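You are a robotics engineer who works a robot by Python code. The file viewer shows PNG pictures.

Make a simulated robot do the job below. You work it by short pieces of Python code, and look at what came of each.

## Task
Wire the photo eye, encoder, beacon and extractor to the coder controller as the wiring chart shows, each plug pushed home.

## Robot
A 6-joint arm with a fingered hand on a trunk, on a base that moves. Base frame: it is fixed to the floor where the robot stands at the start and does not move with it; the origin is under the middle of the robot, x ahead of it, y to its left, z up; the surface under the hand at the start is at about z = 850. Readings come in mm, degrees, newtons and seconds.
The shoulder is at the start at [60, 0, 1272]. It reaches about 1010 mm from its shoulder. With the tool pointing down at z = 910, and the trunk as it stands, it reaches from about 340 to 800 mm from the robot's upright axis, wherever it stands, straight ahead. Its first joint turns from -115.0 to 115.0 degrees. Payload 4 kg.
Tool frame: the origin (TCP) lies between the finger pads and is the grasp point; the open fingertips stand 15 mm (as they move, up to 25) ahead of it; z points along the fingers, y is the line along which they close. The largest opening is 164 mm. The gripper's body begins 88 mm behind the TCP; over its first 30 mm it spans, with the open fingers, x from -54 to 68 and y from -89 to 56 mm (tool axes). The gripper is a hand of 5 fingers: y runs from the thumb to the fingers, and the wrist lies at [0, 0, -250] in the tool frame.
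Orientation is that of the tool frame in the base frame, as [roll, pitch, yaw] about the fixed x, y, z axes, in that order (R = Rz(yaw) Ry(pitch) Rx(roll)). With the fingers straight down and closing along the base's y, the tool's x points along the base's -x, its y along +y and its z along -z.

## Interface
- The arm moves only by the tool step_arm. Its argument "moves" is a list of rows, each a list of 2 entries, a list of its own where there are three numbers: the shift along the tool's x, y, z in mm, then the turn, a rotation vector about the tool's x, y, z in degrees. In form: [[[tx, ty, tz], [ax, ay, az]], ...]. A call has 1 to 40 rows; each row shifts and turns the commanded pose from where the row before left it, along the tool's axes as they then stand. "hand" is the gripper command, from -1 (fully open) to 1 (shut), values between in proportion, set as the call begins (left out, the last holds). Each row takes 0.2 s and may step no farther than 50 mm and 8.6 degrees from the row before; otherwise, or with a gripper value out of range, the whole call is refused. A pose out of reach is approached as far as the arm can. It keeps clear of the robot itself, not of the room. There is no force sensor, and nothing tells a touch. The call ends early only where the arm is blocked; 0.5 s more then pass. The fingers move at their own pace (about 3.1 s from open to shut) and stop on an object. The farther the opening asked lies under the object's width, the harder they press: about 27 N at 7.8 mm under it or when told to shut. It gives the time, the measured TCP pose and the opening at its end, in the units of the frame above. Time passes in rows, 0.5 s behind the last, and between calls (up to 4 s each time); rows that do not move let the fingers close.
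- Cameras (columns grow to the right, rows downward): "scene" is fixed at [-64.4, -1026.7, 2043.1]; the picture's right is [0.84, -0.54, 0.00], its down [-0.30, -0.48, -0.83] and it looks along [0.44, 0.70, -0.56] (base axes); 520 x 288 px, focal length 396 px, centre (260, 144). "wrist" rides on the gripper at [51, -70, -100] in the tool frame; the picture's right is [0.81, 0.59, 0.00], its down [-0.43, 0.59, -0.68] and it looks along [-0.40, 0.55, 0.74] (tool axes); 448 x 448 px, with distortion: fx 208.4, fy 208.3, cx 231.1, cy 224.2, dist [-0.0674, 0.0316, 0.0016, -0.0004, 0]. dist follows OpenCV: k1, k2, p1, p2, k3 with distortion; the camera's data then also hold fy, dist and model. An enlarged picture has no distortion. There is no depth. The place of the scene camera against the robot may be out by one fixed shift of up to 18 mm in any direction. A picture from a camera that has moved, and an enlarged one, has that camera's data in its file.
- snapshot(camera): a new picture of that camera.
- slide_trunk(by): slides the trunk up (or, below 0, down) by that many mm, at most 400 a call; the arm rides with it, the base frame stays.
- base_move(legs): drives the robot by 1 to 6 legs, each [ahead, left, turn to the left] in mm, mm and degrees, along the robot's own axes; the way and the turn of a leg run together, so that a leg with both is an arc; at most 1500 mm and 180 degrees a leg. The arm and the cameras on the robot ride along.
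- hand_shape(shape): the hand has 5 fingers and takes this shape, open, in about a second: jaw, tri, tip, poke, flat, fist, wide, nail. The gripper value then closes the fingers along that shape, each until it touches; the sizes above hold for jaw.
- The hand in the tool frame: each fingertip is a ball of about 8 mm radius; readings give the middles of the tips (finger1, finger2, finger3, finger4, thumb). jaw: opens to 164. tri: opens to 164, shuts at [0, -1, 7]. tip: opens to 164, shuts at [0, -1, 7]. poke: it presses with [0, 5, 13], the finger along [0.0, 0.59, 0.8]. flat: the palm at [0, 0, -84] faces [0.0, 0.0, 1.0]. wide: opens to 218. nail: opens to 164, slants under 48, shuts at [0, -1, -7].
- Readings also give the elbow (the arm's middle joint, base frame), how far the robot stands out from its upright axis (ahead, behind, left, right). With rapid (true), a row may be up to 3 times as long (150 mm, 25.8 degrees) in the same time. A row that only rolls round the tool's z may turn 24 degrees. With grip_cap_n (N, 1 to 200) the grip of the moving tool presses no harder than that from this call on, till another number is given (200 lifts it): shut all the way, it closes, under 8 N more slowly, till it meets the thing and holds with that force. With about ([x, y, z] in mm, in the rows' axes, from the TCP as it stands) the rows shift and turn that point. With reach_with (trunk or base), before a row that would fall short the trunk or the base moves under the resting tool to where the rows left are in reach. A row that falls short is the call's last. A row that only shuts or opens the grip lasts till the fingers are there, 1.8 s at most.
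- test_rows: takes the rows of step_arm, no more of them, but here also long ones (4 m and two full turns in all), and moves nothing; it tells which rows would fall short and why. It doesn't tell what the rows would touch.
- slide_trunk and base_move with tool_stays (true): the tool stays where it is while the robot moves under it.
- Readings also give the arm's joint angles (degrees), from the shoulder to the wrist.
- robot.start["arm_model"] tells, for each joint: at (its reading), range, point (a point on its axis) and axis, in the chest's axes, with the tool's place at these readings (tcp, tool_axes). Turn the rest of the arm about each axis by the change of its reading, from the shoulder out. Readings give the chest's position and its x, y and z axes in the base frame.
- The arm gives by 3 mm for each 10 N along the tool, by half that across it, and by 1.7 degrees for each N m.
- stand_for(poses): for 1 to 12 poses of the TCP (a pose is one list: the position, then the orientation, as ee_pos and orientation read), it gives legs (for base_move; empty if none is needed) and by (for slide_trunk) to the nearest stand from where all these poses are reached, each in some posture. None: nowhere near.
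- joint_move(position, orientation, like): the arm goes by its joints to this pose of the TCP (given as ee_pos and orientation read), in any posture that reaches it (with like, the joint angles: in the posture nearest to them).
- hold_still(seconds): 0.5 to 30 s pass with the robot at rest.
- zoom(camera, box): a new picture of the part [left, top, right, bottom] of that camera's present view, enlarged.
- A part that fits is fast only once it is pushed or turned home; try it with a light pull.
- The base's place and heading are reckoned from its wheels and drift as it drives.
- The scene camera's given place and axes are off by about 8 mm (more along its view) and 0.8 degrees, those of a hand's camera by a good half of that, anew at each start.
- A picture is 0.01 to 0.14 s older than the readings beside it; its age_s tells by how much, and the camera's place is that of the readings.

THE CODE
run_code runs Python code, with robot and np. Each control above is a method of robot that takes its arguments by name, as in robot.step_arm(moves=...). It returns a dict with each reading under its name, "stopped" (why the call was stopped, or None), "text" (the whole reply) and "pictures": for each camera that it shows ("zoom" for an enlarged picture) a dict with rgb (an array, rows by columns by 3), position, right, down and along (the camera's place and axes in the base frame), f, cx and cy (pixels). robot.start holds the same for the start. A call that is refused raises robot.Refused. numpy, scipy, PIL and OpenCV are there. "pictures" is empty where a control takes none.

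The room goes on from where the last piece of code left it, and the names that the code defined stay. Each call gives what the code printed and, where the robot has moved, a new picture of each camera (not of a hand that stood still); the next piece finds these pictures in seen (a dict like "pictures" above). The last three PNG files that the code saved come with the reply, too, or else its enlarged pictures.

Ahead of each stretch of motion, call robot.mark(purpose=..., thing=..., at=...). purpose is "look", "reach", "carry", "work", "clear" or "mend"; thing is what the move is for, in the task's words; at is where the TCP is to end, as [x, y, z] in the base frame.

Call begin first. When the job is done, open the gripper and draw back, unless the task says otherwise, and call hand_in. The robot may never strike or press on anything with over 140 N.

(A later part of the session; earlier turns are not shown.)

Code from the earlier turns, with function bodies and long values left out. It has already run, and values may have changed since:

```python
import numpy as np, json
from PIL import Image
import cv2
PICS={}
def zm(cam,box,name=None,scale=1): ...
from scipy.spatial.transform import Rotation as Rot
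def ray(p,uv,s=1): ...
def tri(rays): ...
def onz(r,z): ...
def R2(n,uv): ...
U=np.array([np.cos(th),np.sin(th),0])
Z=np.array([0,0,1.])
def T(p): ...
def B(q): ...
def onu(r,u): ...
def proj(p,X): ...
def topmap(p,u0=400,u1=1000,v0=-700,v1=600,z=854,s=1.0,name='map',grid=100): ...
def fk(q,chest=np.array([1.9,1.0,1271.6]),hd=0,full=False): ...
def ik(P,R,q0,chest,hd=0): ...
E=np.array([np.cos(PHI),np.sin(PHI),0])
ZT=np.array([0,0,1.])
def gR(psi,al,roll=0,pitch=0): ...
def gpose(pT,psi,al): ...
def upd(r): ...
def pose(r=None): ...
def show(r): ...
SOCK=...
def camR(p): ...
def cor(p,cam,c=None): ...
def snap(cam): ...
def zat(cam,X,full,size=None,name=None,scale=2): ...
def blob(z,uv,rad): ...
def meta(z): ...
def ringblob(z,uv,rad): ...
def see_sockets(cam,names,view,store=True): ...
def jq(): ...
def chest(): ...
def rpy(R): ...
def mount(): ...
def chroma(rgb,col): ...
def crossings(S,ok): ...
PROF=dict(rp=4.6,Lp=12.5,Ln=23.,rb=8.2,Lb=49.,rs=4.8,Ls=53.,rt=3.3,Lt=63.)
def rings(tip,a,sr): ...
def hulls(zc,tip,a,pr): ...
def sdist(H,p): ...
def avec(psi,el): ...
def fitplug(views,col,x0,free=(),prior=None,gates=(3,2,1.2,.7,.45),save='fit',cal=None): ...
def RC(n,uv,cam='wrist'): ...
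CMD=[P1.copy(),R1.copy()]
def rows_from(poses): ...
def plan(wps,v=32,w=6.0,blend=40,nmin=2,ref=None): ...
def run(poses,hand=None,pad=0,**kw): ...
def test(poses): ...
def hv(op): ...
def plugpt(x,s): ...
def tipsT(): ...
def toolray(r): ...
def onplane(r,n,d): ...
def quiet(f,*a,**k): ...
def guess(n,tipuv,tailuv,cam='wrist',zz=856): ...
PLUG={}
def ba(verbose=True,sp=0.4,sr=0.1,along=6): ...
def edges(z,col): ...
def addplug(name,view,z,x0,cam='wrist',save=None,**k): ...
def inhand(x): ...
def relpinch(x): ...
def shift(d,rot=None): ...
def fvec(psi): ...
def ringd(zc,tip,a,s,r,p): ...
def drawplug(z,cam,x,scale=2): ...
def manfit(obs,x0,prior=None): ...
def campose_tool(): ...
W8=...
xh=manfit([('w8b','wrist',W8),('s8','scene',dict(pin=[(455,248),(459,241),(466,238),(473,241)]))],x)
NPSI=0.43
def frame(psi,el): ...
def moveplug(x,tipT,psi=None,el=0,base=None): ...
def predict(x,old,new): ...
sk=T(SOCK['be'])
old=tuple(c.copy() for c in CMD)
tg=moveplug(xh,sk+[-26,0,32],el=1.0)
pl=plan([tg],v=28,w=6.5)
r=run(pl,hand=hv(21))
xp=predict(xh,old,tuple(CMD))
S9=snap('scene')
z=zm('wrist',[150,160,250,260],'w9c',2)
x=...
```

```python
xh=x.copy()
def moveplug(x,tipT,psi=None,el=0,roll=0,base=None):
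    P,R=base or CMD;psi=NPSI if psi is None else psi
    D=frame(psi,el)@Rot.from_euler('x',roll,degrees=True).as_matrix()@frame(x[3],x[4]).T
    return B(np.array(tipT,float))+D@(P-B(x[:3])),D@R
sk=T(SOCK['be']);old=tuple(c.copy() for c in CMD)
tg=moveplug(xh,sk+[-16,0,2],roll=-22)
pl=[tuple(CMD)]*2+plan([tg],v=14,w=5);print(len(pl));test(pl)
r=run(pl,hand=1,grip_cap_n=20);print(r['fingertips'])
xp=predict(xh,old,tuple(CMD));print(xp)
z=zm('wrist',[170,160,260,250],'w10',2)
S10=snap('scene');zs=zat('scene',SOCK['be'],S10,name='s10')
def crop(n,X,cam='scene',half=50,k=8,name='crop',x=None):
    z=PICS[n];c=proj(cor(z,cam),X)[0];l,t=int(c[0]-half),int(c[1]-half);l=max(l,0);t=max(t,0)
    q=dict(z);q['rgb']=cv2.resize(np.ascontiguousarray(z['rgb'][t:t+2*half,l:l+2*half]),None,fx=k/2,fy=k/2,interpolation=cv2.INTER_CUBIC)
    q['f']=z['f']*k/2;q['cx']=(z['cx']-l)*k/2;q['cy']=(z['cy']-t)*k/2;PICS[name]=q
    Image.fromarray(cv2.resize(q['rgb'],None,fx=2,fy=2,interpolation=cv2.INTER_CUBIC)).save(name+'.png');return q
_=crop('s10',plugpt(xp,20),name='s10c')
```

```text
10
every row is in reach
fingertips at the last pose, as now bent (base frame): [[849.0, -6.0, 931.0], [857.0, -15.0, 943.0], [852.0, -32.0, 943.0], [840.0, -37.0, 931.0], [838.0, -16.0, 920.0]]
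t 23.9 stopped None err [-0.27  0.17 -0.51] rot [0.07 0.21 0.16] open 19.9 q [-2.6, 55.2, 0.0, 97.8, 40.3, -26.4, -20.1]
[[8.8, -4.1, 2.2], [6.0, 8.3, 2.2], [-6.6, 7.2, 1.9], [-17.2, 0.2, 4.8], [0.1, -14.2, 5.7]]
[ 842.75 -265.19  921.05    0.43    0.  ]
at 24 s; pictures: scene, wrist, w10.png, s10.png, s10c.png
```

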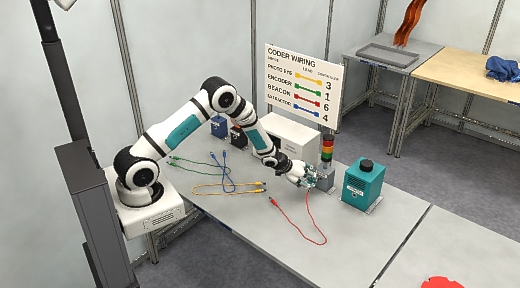

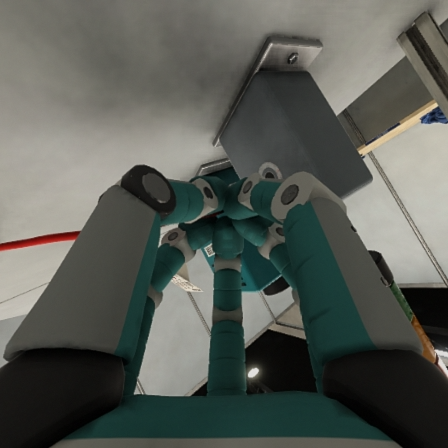

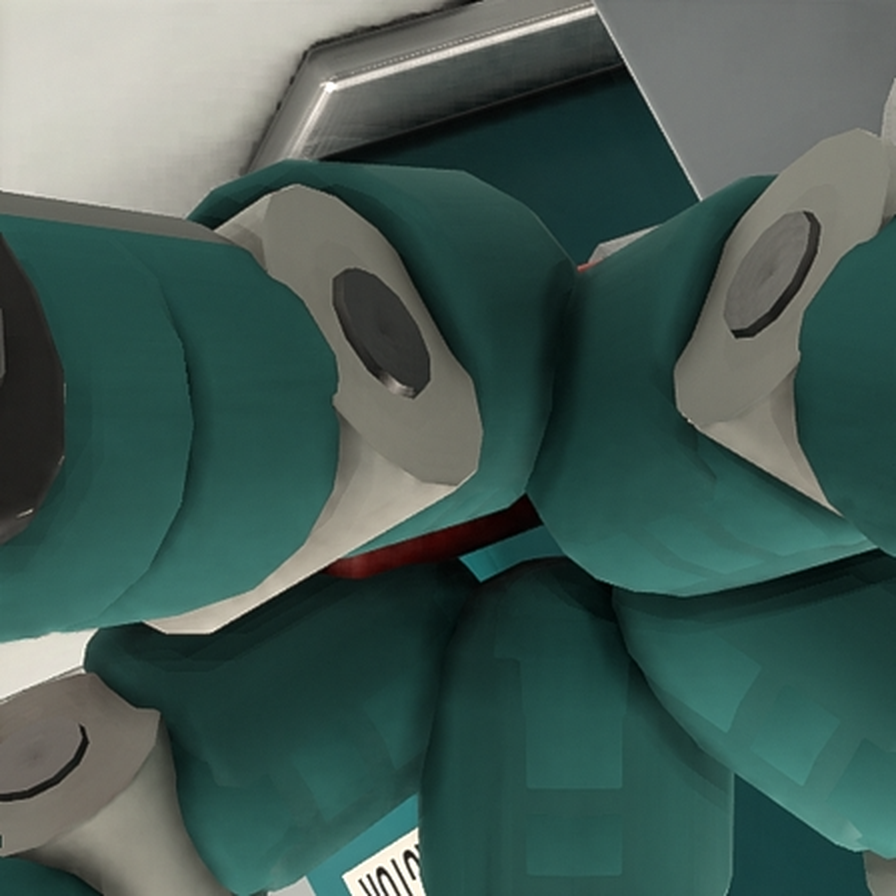

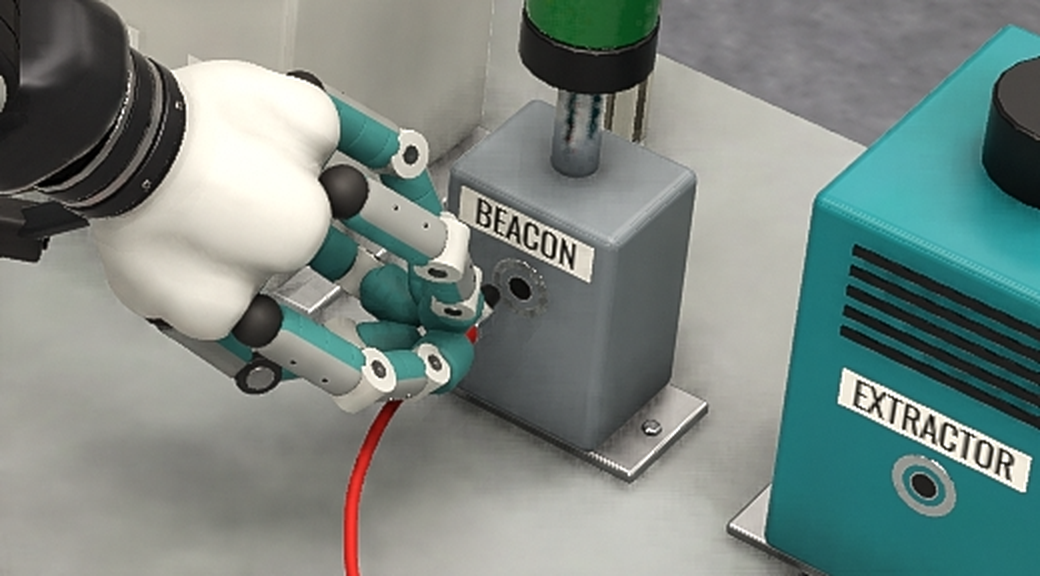

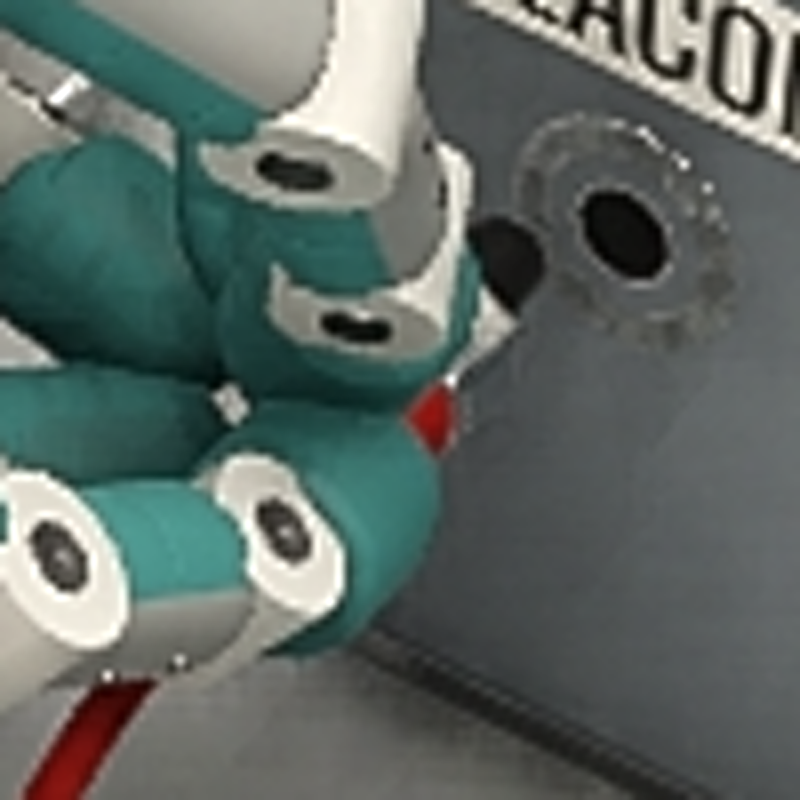

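```python
x=manfit([('w10','wrist',dict(body=[(335,576),(360,578),(420,563),(480,543),(538,524),(580,266),(590,264)])),('s10c','scene',dict(pin=[(478,221),(500,215),(525,228),(542,252),(543,275),(522,308)],body=[(448,450),(455,425)],front=[(445,388),(428,392)]))],xp+[0,0,5,0,12])
relpinch(x)
Image.fromarray(np.hstack([drawplug(PICS['w10'],'wrist',x)[:800],drawplug(PICS['s10c'],'scene',x,2)])).save('ov.png')
```

```text
plug [ 844.61 -261.36  923.64    5.64    4.46] rms 0.9 sd [0.3  0.4  0.33 1.12 0.54]
f1 s,left,up [34.  17.2 10.7]
f2 s,left,up [29.5  9.4 19.7]
f3 s,left,up [38.9  0.9 19.4]
f4 s,left,up [48.2 -5.1 12.6]
th s,left,up [43.3 13.7  1.1]
at 24 s; pictures: ov.png
```

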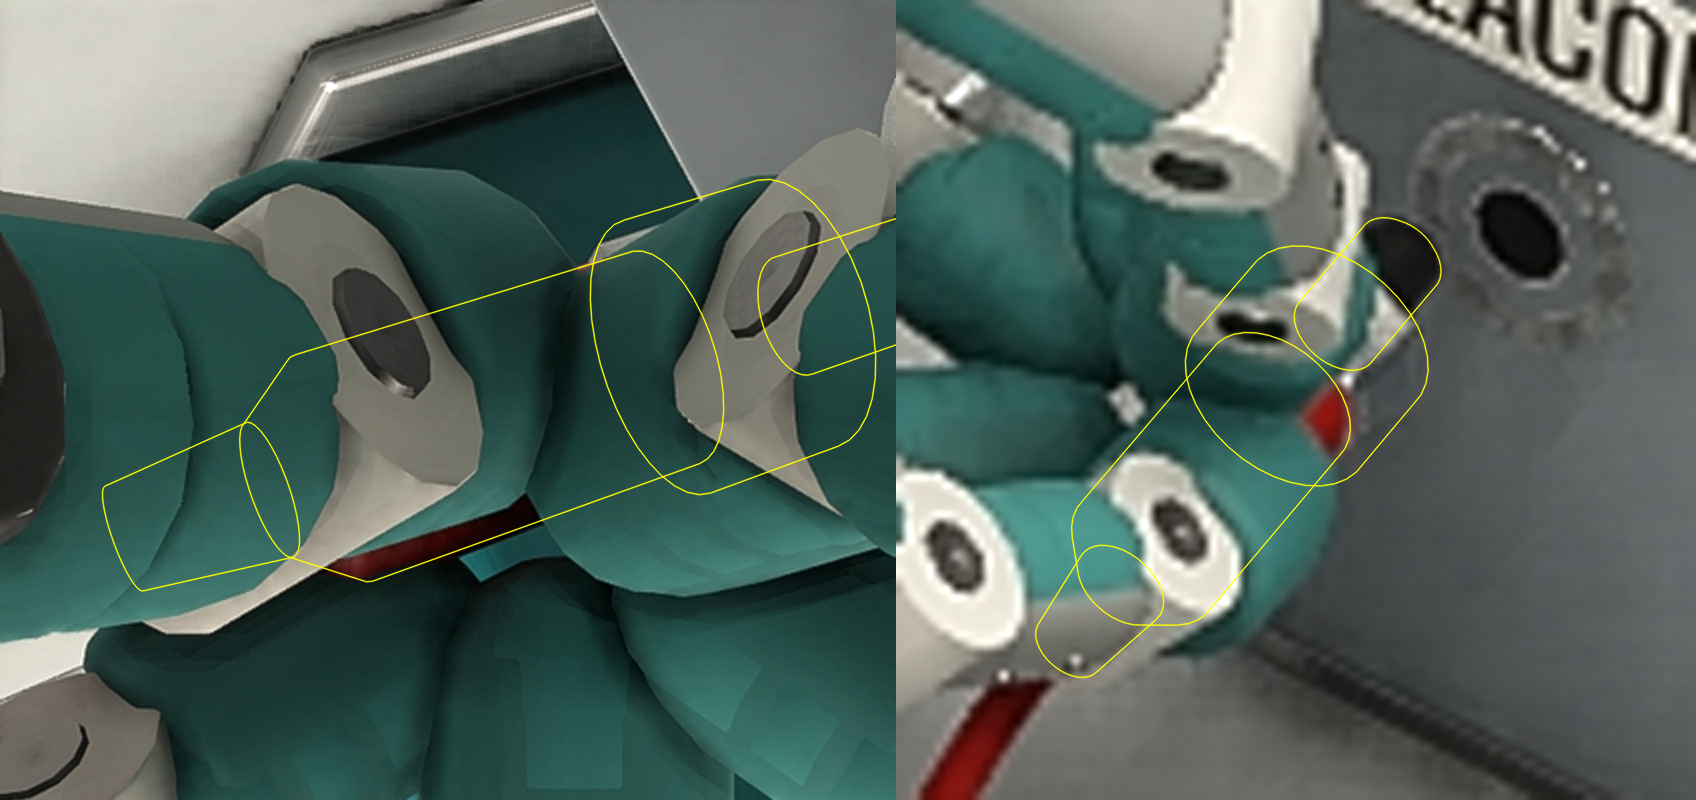

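```python
xh=x.copy();old=tuple(c.copy() for c in CMD)
tg=moveplug(xh,sk+[-3,0,-0.3],el=-0.5)
r=run(plan([tg],v=14,w=5));print(r['fingertips'])
xp=predict(xh,old,tuple(CMD));print(xp)
z=zm('wrist',[170,150,280,260],'w11',2)
S11=snap('scene');zs=zat('scene',SOCK['be'],S11,name='s11')
_=crop('s11',plugpt(xp,20),name='s11c')
Image.fromarray(np.hstack([drawplug(PICS['w11'],'wrist',xp)[:800],drawplug(PICS['s11c'],'scene',xp,2)])).save('ov.png')
```

```text
t 24.9 stopped None err [ 0.49 -0.41  0.38] rot [ 0.17 -0.08 -0.34] open 19.9 q [-4.7, 57.2, 0.0, 90.7, 69.2, -24.7, -45.3]
[[8.8, -4.1, 2.2], [6.0, 8.3, 2.2], [-6.6, 7.2, 1.9], [-17.2, 0.2, 4.8], [0.1, -14.2, 5.7]]
[ 855.75 -265.19  918.75    0.43   -0.5 ]
at 25 s; pictures: scene, wrist, s11.png, s11c.png, ov.png
```

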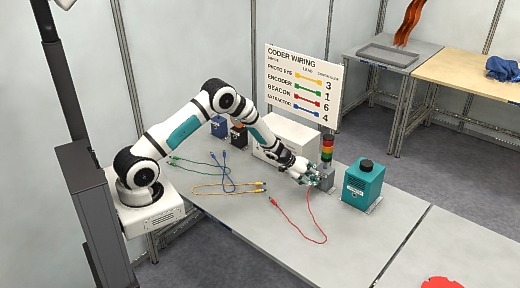

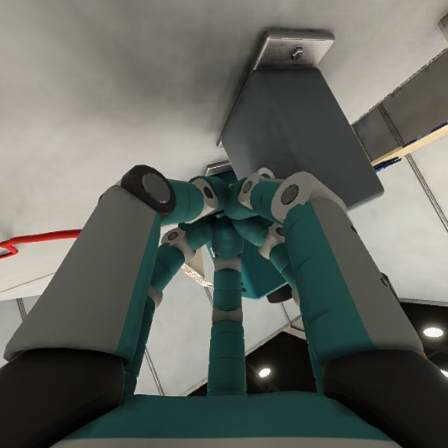

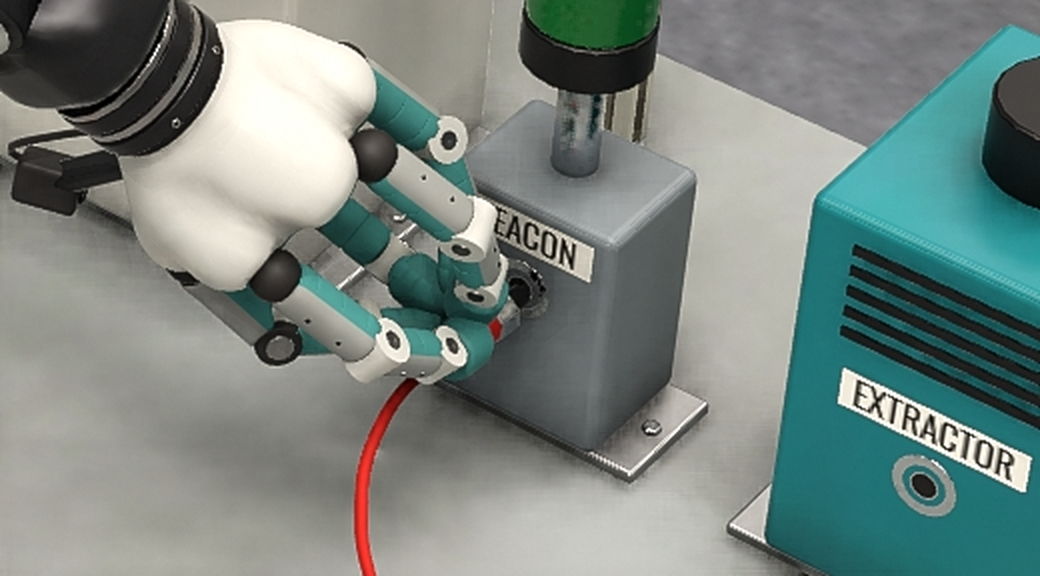

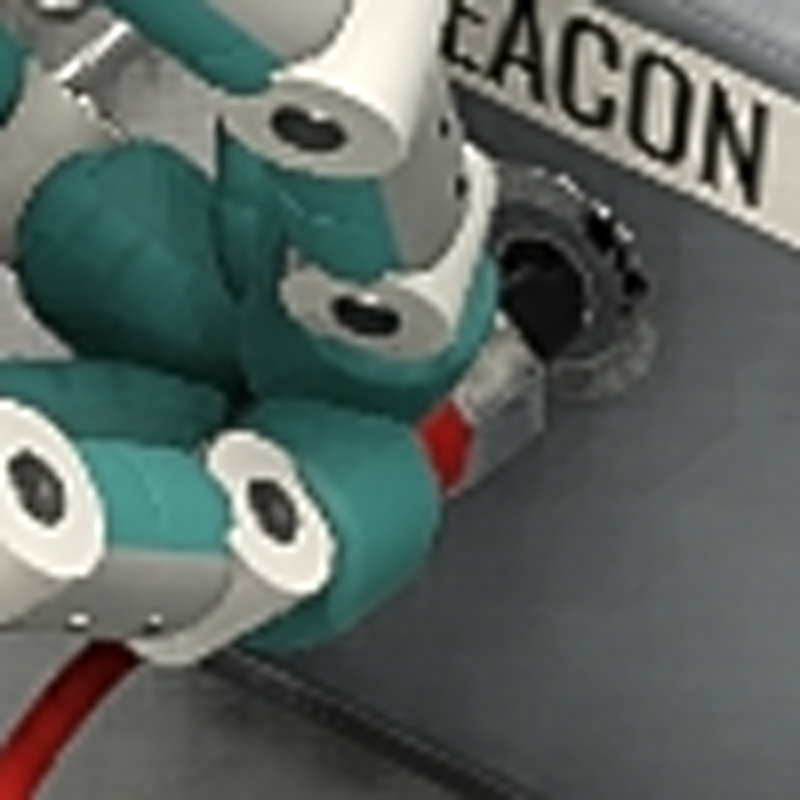

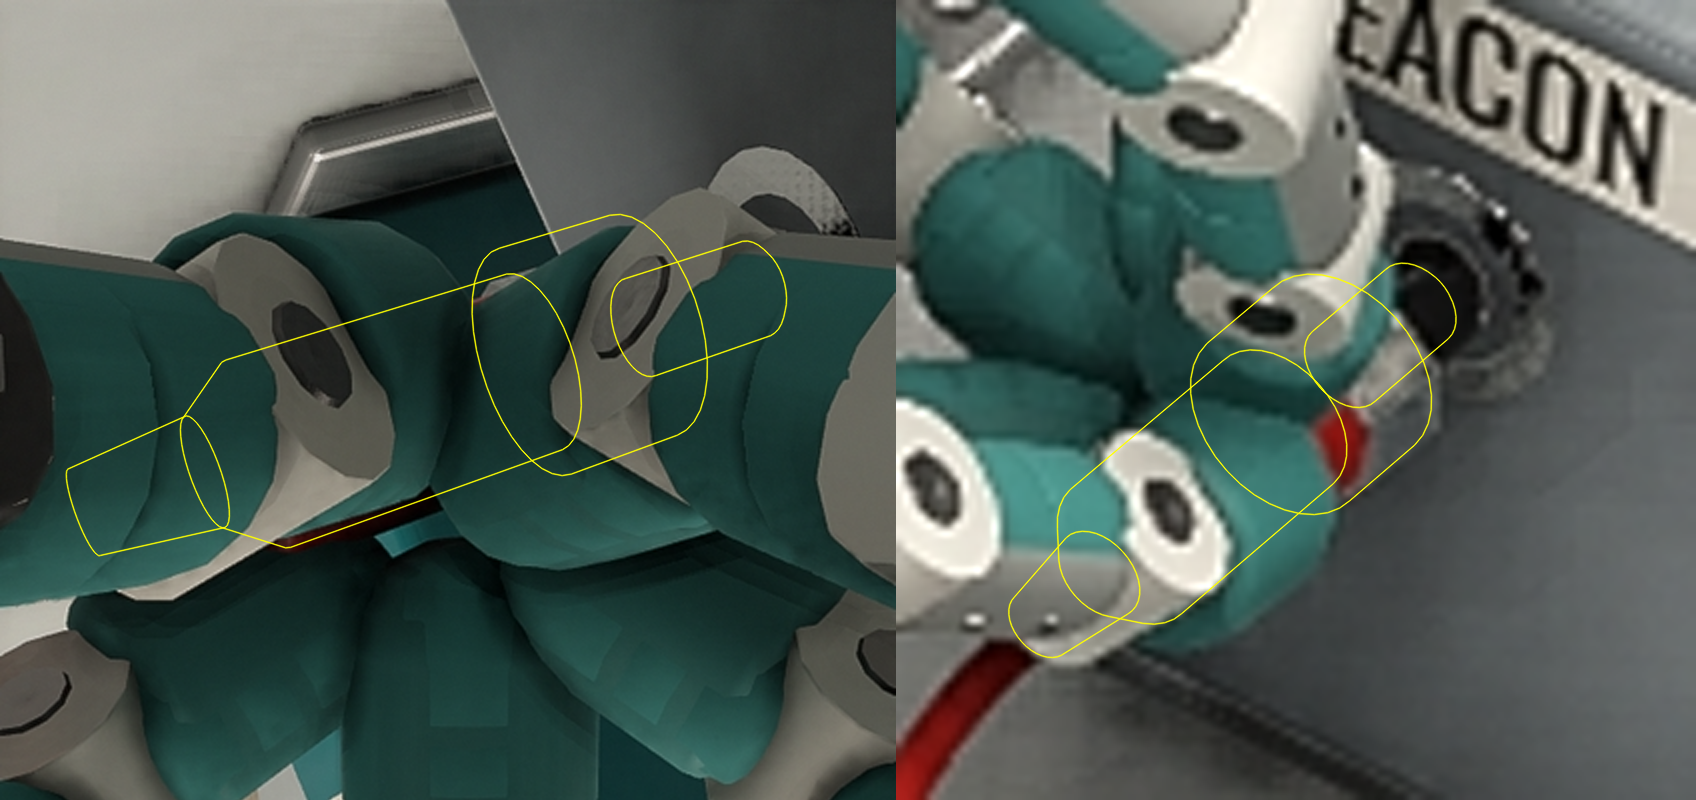

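```python
def camframe(z):
    u,_,vt=np.linalg.svd(camR(z));return np.array(z['position']),u@vt
def carried(z,wfrom,wto):
    """picture z, taken when the wrist camera was at wfrom, as seen from the hand's place at wto"""
    P0,R0=camframe(wfrom);P1,R1=camframe(wto);D=R1@R0.T;q=dict(z)
    q['position']=P1+D@(z['position']-P0)
    for k in('right','down','along'): q[k]=D@z[k]
    return q
PICS['w10m']=carried(PICS['w10'],PICS['w10'],PICS['w11']);PICS['s10m']=carried(PICS['s10c'],PICS['w10'],PICS['w11'])
O11=[('w11','wrist',dict(body=[(272,543),(292,547),(350,527),(400,512),(438,500),(477,302),(484,299)])),('s11c','scene',dict(pin=[(520,277),(545,270),(570,300),(570,335),(550,360)],body=[(450,490),(465,475)],front=[(456,405),(470,430),(472,455)]))]
x=manfit(O11,xp);x2=manfit(O11+[('s10m','scene',dict(pin=[(478,221),(500,215),(525,228),(542,252),(543,275),(522,308)],body=[(448,450),(455,425)],front=[(445,388),(428,392)]))],xp)
print(sk,'cam moved by',T(camframe(PICS['w11'])[0]-camframe(PICS['w10'])[0]))
relpinch(x2)
def drawsock(im,z,cam,n,scale=2):
    zc=cor(z,cam)
    for rr in(5,13.5):
        H=proj(zc,rings(SOCK[n],avec(NPSI,0),[(0,rr)]));cv2.polylines(im,[((H*scale-.5)*16).astype(np.int32)],True,(255,0,255),1,cv2.LINE_AA,4)
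    return im
Image.fromarray(np.hstack([drawsock(drawplug(PICS['w11'],'wrist',x2),PICS['w11'],'wrist','be')[:800],drawsock(drawplug(PICS['s11c'],'scene',x2,2),PICS['s11c'],'scene','be')])).save('ov.png')
```

```text
plug [ 856.18 -267.99  920.77   -1.34    2.38] rms 1.15 sd [0.28 0.56 0.42 1.27 0.65]
plug [ 856.25 -267.58  920.85   -0.61    2.52] rms 1.07 sd [0.25 0.35 0.37 0.85 0.59]
[ 858.75 -265.19  919.05] cam moved by [26.77  4.23  3.8 ]
f1 s,left,up [33.4 18.3 11.2]
f2 s,left,up [28.4 10.6 20. ]
f3 s,left,up [37.7  2.  20.2]
f4 s,left,up [47.3 -4.1 13.8]
th s,left,up [43.1 14.7  2.1]
at 25 s; pictures: ov.png
```

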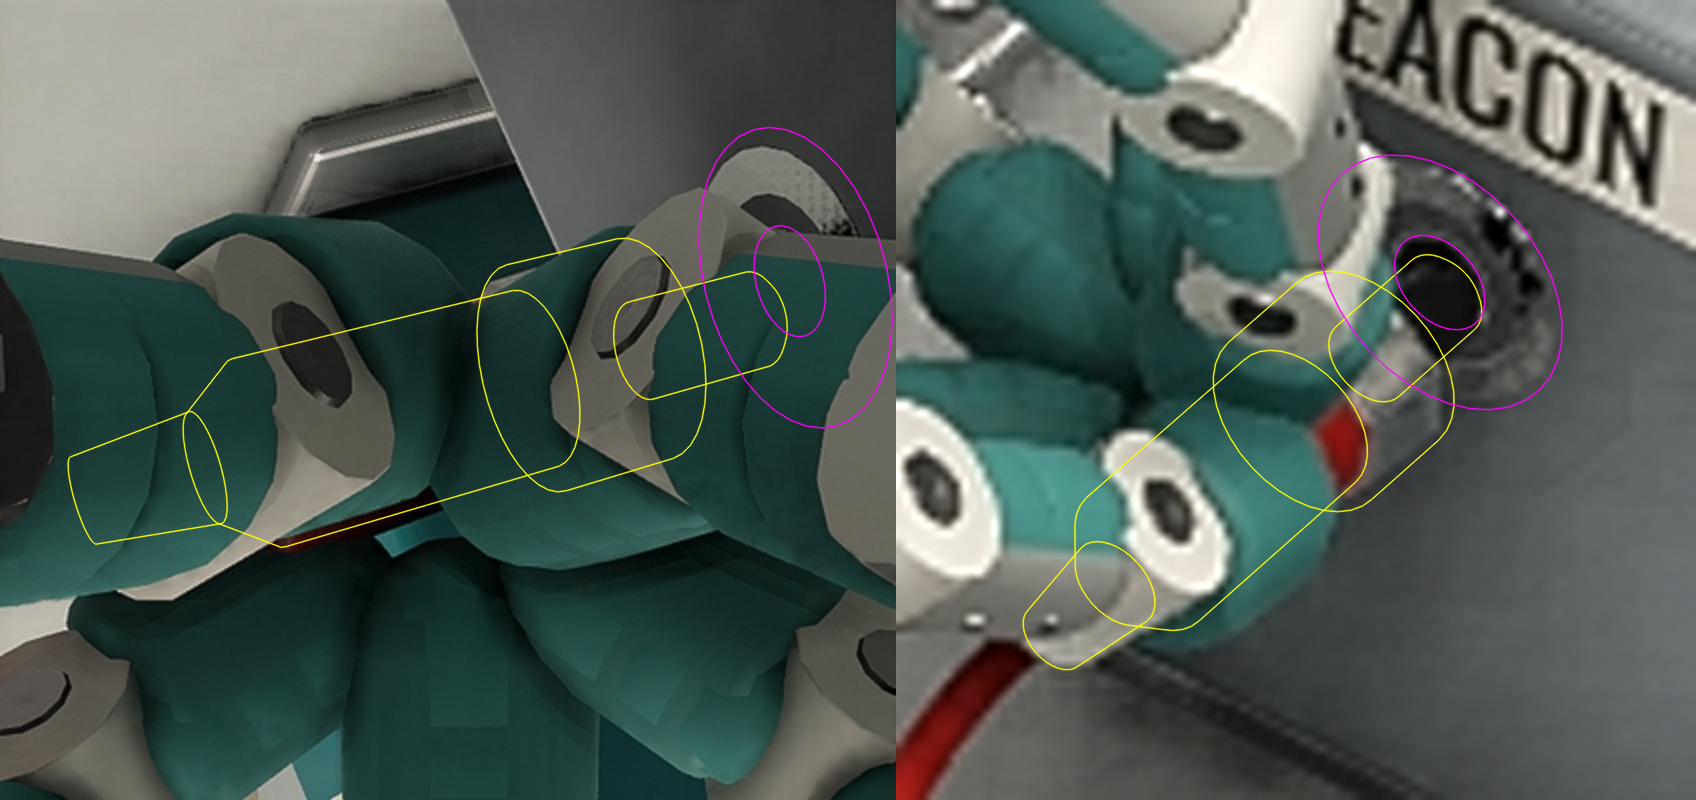

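```python
xh=(x+x2)/2;old=tuple(c.copy() for c in CMD)
robot.mark(purpose='work',thing='red plug into the beacon socket',at=(CMD[0]+12*U).tolist())
pl=[moveplug(xh,sk+[d,0.3,-0.4],el=1.5,psi=-0.3) for d in(-2.5,0,4,8,10)]
r=run(pl);print(r['fingertips'])
xp=predict(xh,old,tuple(CMD));print(xp)
z=zm('wrist',[170,150,280,260],'w12',2)
S12=snap('scene');zs=zat('scene',SOCK['be'],S12,name='s12')
_=crop('s12',plugpt(xp,20),name='s12c')
Image.fromarray(np.hstack([drawsock(drawplug(PICS['w12'],'wrist',xp),PICS['w12'],'wrist','be')[:800],drawsock(drawplug(PICS['s12c'],'scene',xp,2),PICS['s12c'],'scene','be')])).save('ov.png')
```

```text
t 26.4 stopped None err [-1.95 -0.41  1.19] rot [ 0.15  0.04 -0.14] open 19.8 q [-5.2, 58.2, 0.0, 87.9, 74.8, -23.9, -51.9]
[[6.0, -4.4, 1.5], [4.6, 5.6, 1.2], [-6.8, 6.7, 0.1], [-17.2, 0.2, 4.8], [0.1, -14.2, 5.7]]
[ 868.75 -264.89  918.65   -0.3     1.5 ]
at 26 s; pictures: scene, wrist, s12.png, s12c.png, ov.png
```

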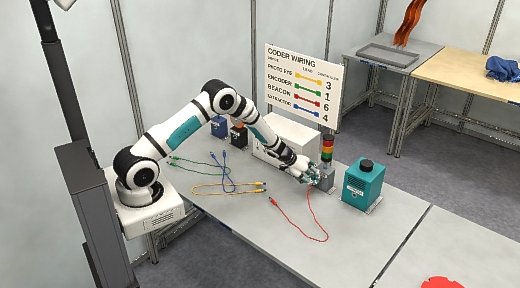

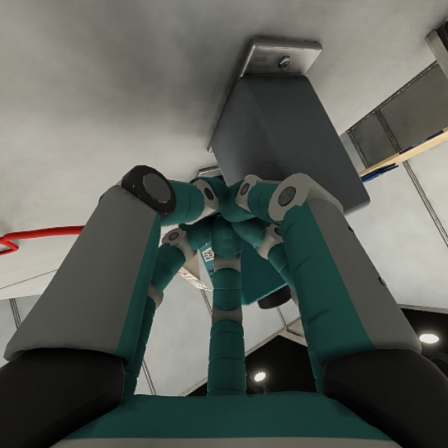

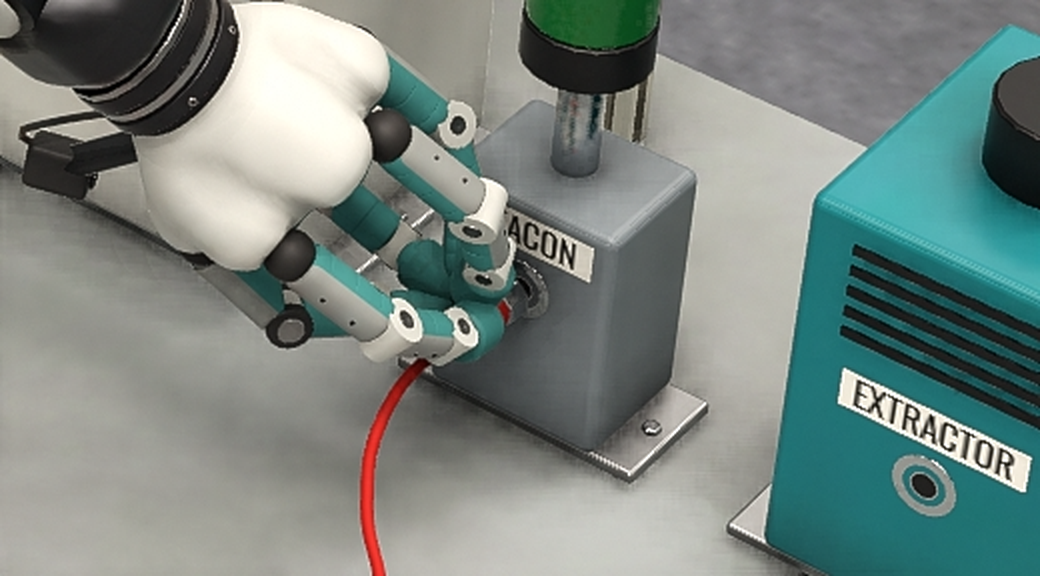

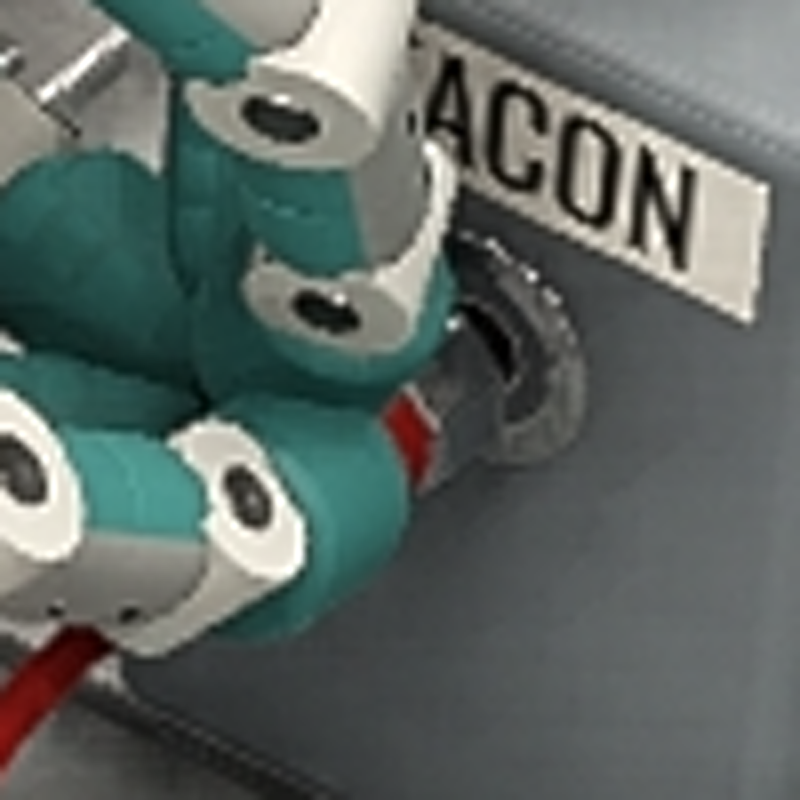

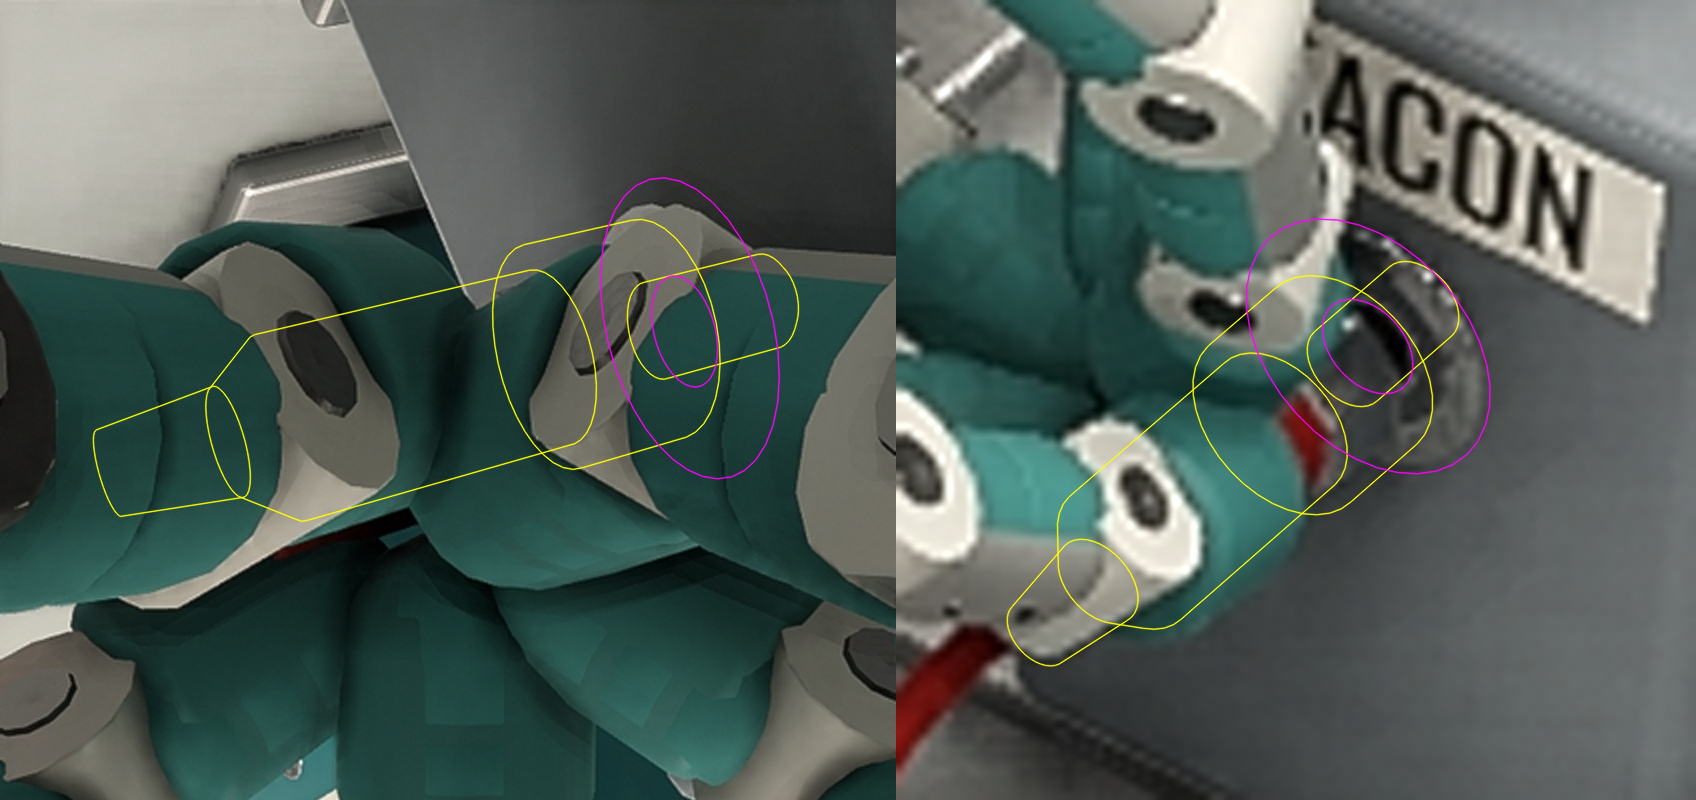

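```python
n_=avec(NPSI,0)
def look(tag,xp,sock,box=[170,150,280,260]):
    zm('wrist',box,'w'+tag,2);S=snap('scene');zat('scene',SOCK[sock],S,name='s'+tag);crop('s'+tag,plugpt(xp,20),name='s'+tag+'c')
    a=drawsock(drawplug(PICS['w'+tag],'wrist',xp),PICS['w'+tag],'wrist',sock)[:800];b=drawsock(drawplug(PICS['s'+tag+'c'],'scene',xp,2),PICS['s'+tag+'c'],'scene',sock)
    bb=np.zeros((800,800,3),np.uint8);bb[:b.shape[0],:b.shape[1]]=b
    Image.fromarray(np.hstack([a,bb])).save('ov.png')
r=run([shift(d*n_) for d in(3,6,8)]);print(r['fingertips'])
look('13',np.r_[sk+[13,0,0],NPSI,0],'be')
```

```text
t 27.2 stopped None err [-5.21 -1.34 -0.11] rot [ 0.02  0.22 -0.24] open 19.7 q [-5.2, 59.1, 0.0, 86.3, 77.1, -23.8, -54.3]
[[7.0, -4.9, 1.6], [4.4, 5.5, 0.9], [-6.6, 3.7, 0.3], [-17.2, 0.2, 4.8], [0.1, -14.2, 5.7]]
at 27 s; pictures: scene, wrist, s13.png, s13c.png, ov.png
```

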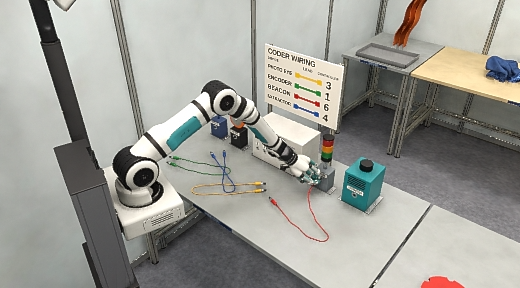

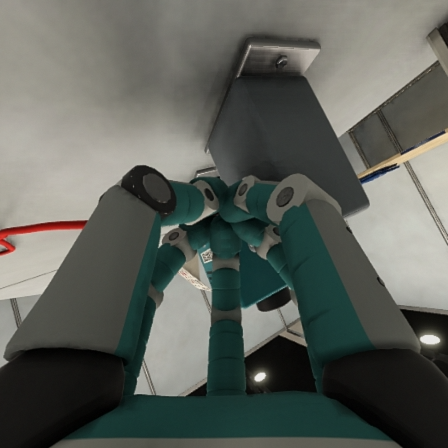

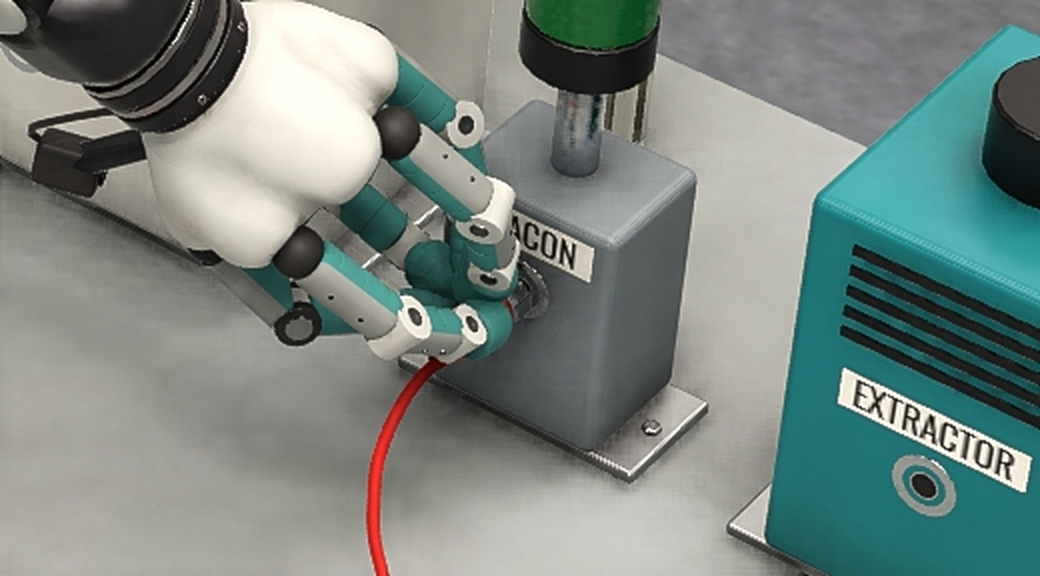

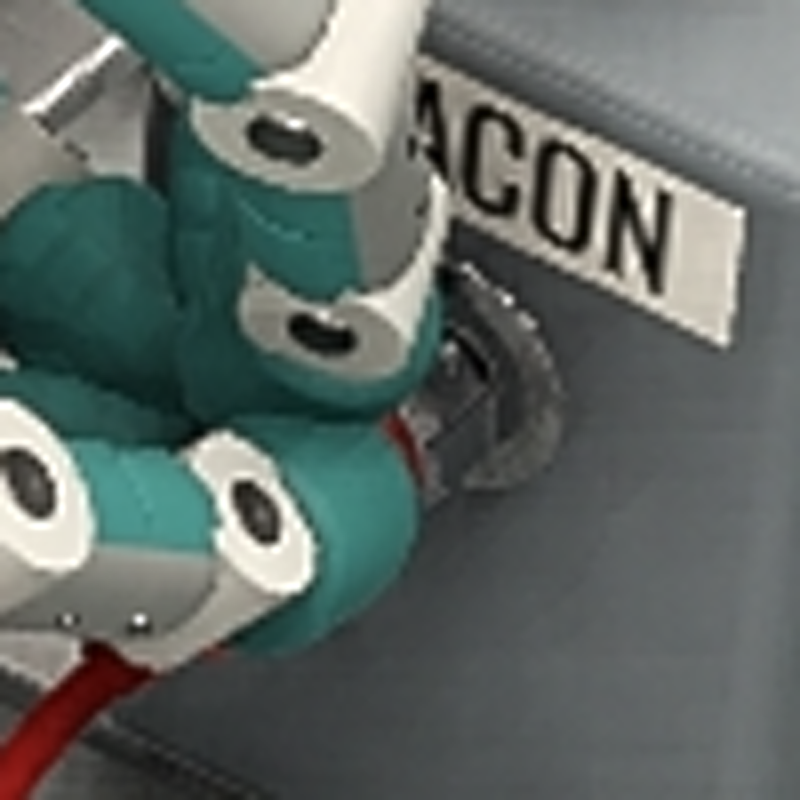

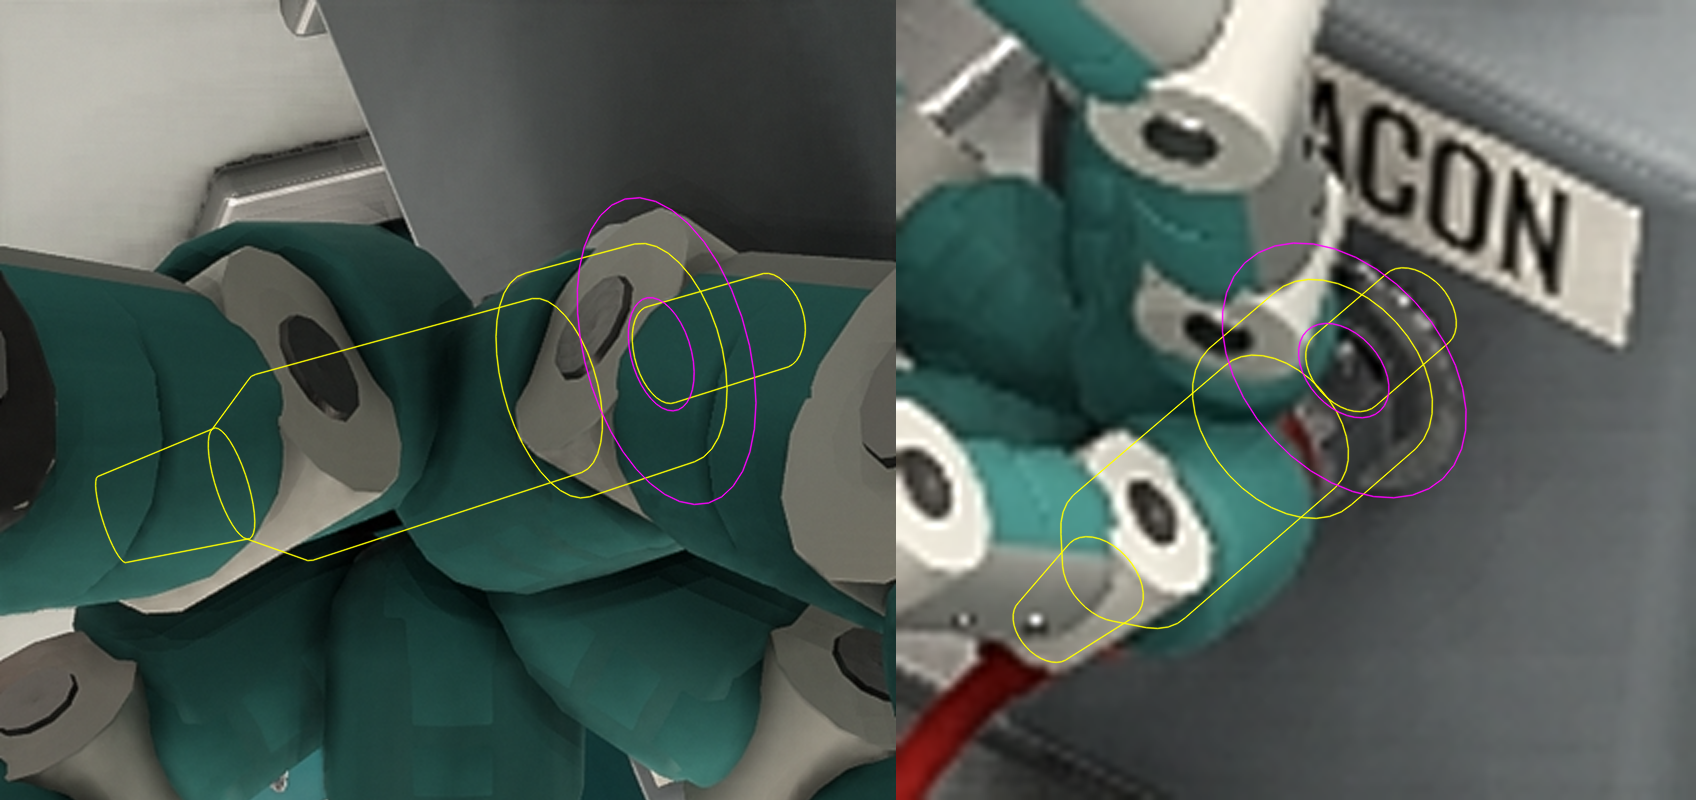

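```python
LV=np.cross(Z,n_);upl=0.5*LV+0.85*Z
robot.mark(purpose='reach',thing='red plug in the beacon socket, to push it home',at=(SOCK['be']-42*n_).tolist())
r=run([shift(-4*n_+1*upl),shift(-5*n_+4*upl),shift(-7*n_+7*upl),shift(-10*n_+9*upl)],hand=hv(52),grip_cap_n=200);print(r['fingertips'])
look('14',np.r_[sk+[8,0,0],NPSI,0],'be')
```

```text
t 28.6 stopped None err [-3.59 -2.15  1.14] rot [ 0.29 -0.36 -0.23] open 54.4 q [-5.4, 57.0, 0.0, 89.4, 73.6, -24.1, -50.3]
[[32.3, -10.5, 5.3], [15.6, 27.0, 3.3], [-20.4, 27.1, 6.8], [-32.8, -9.7, 6.0], [0.6, -34.9, 6.3]]
at 29 s; pictures: scene, wrist, s14.png, s14c.png, ov.png
```

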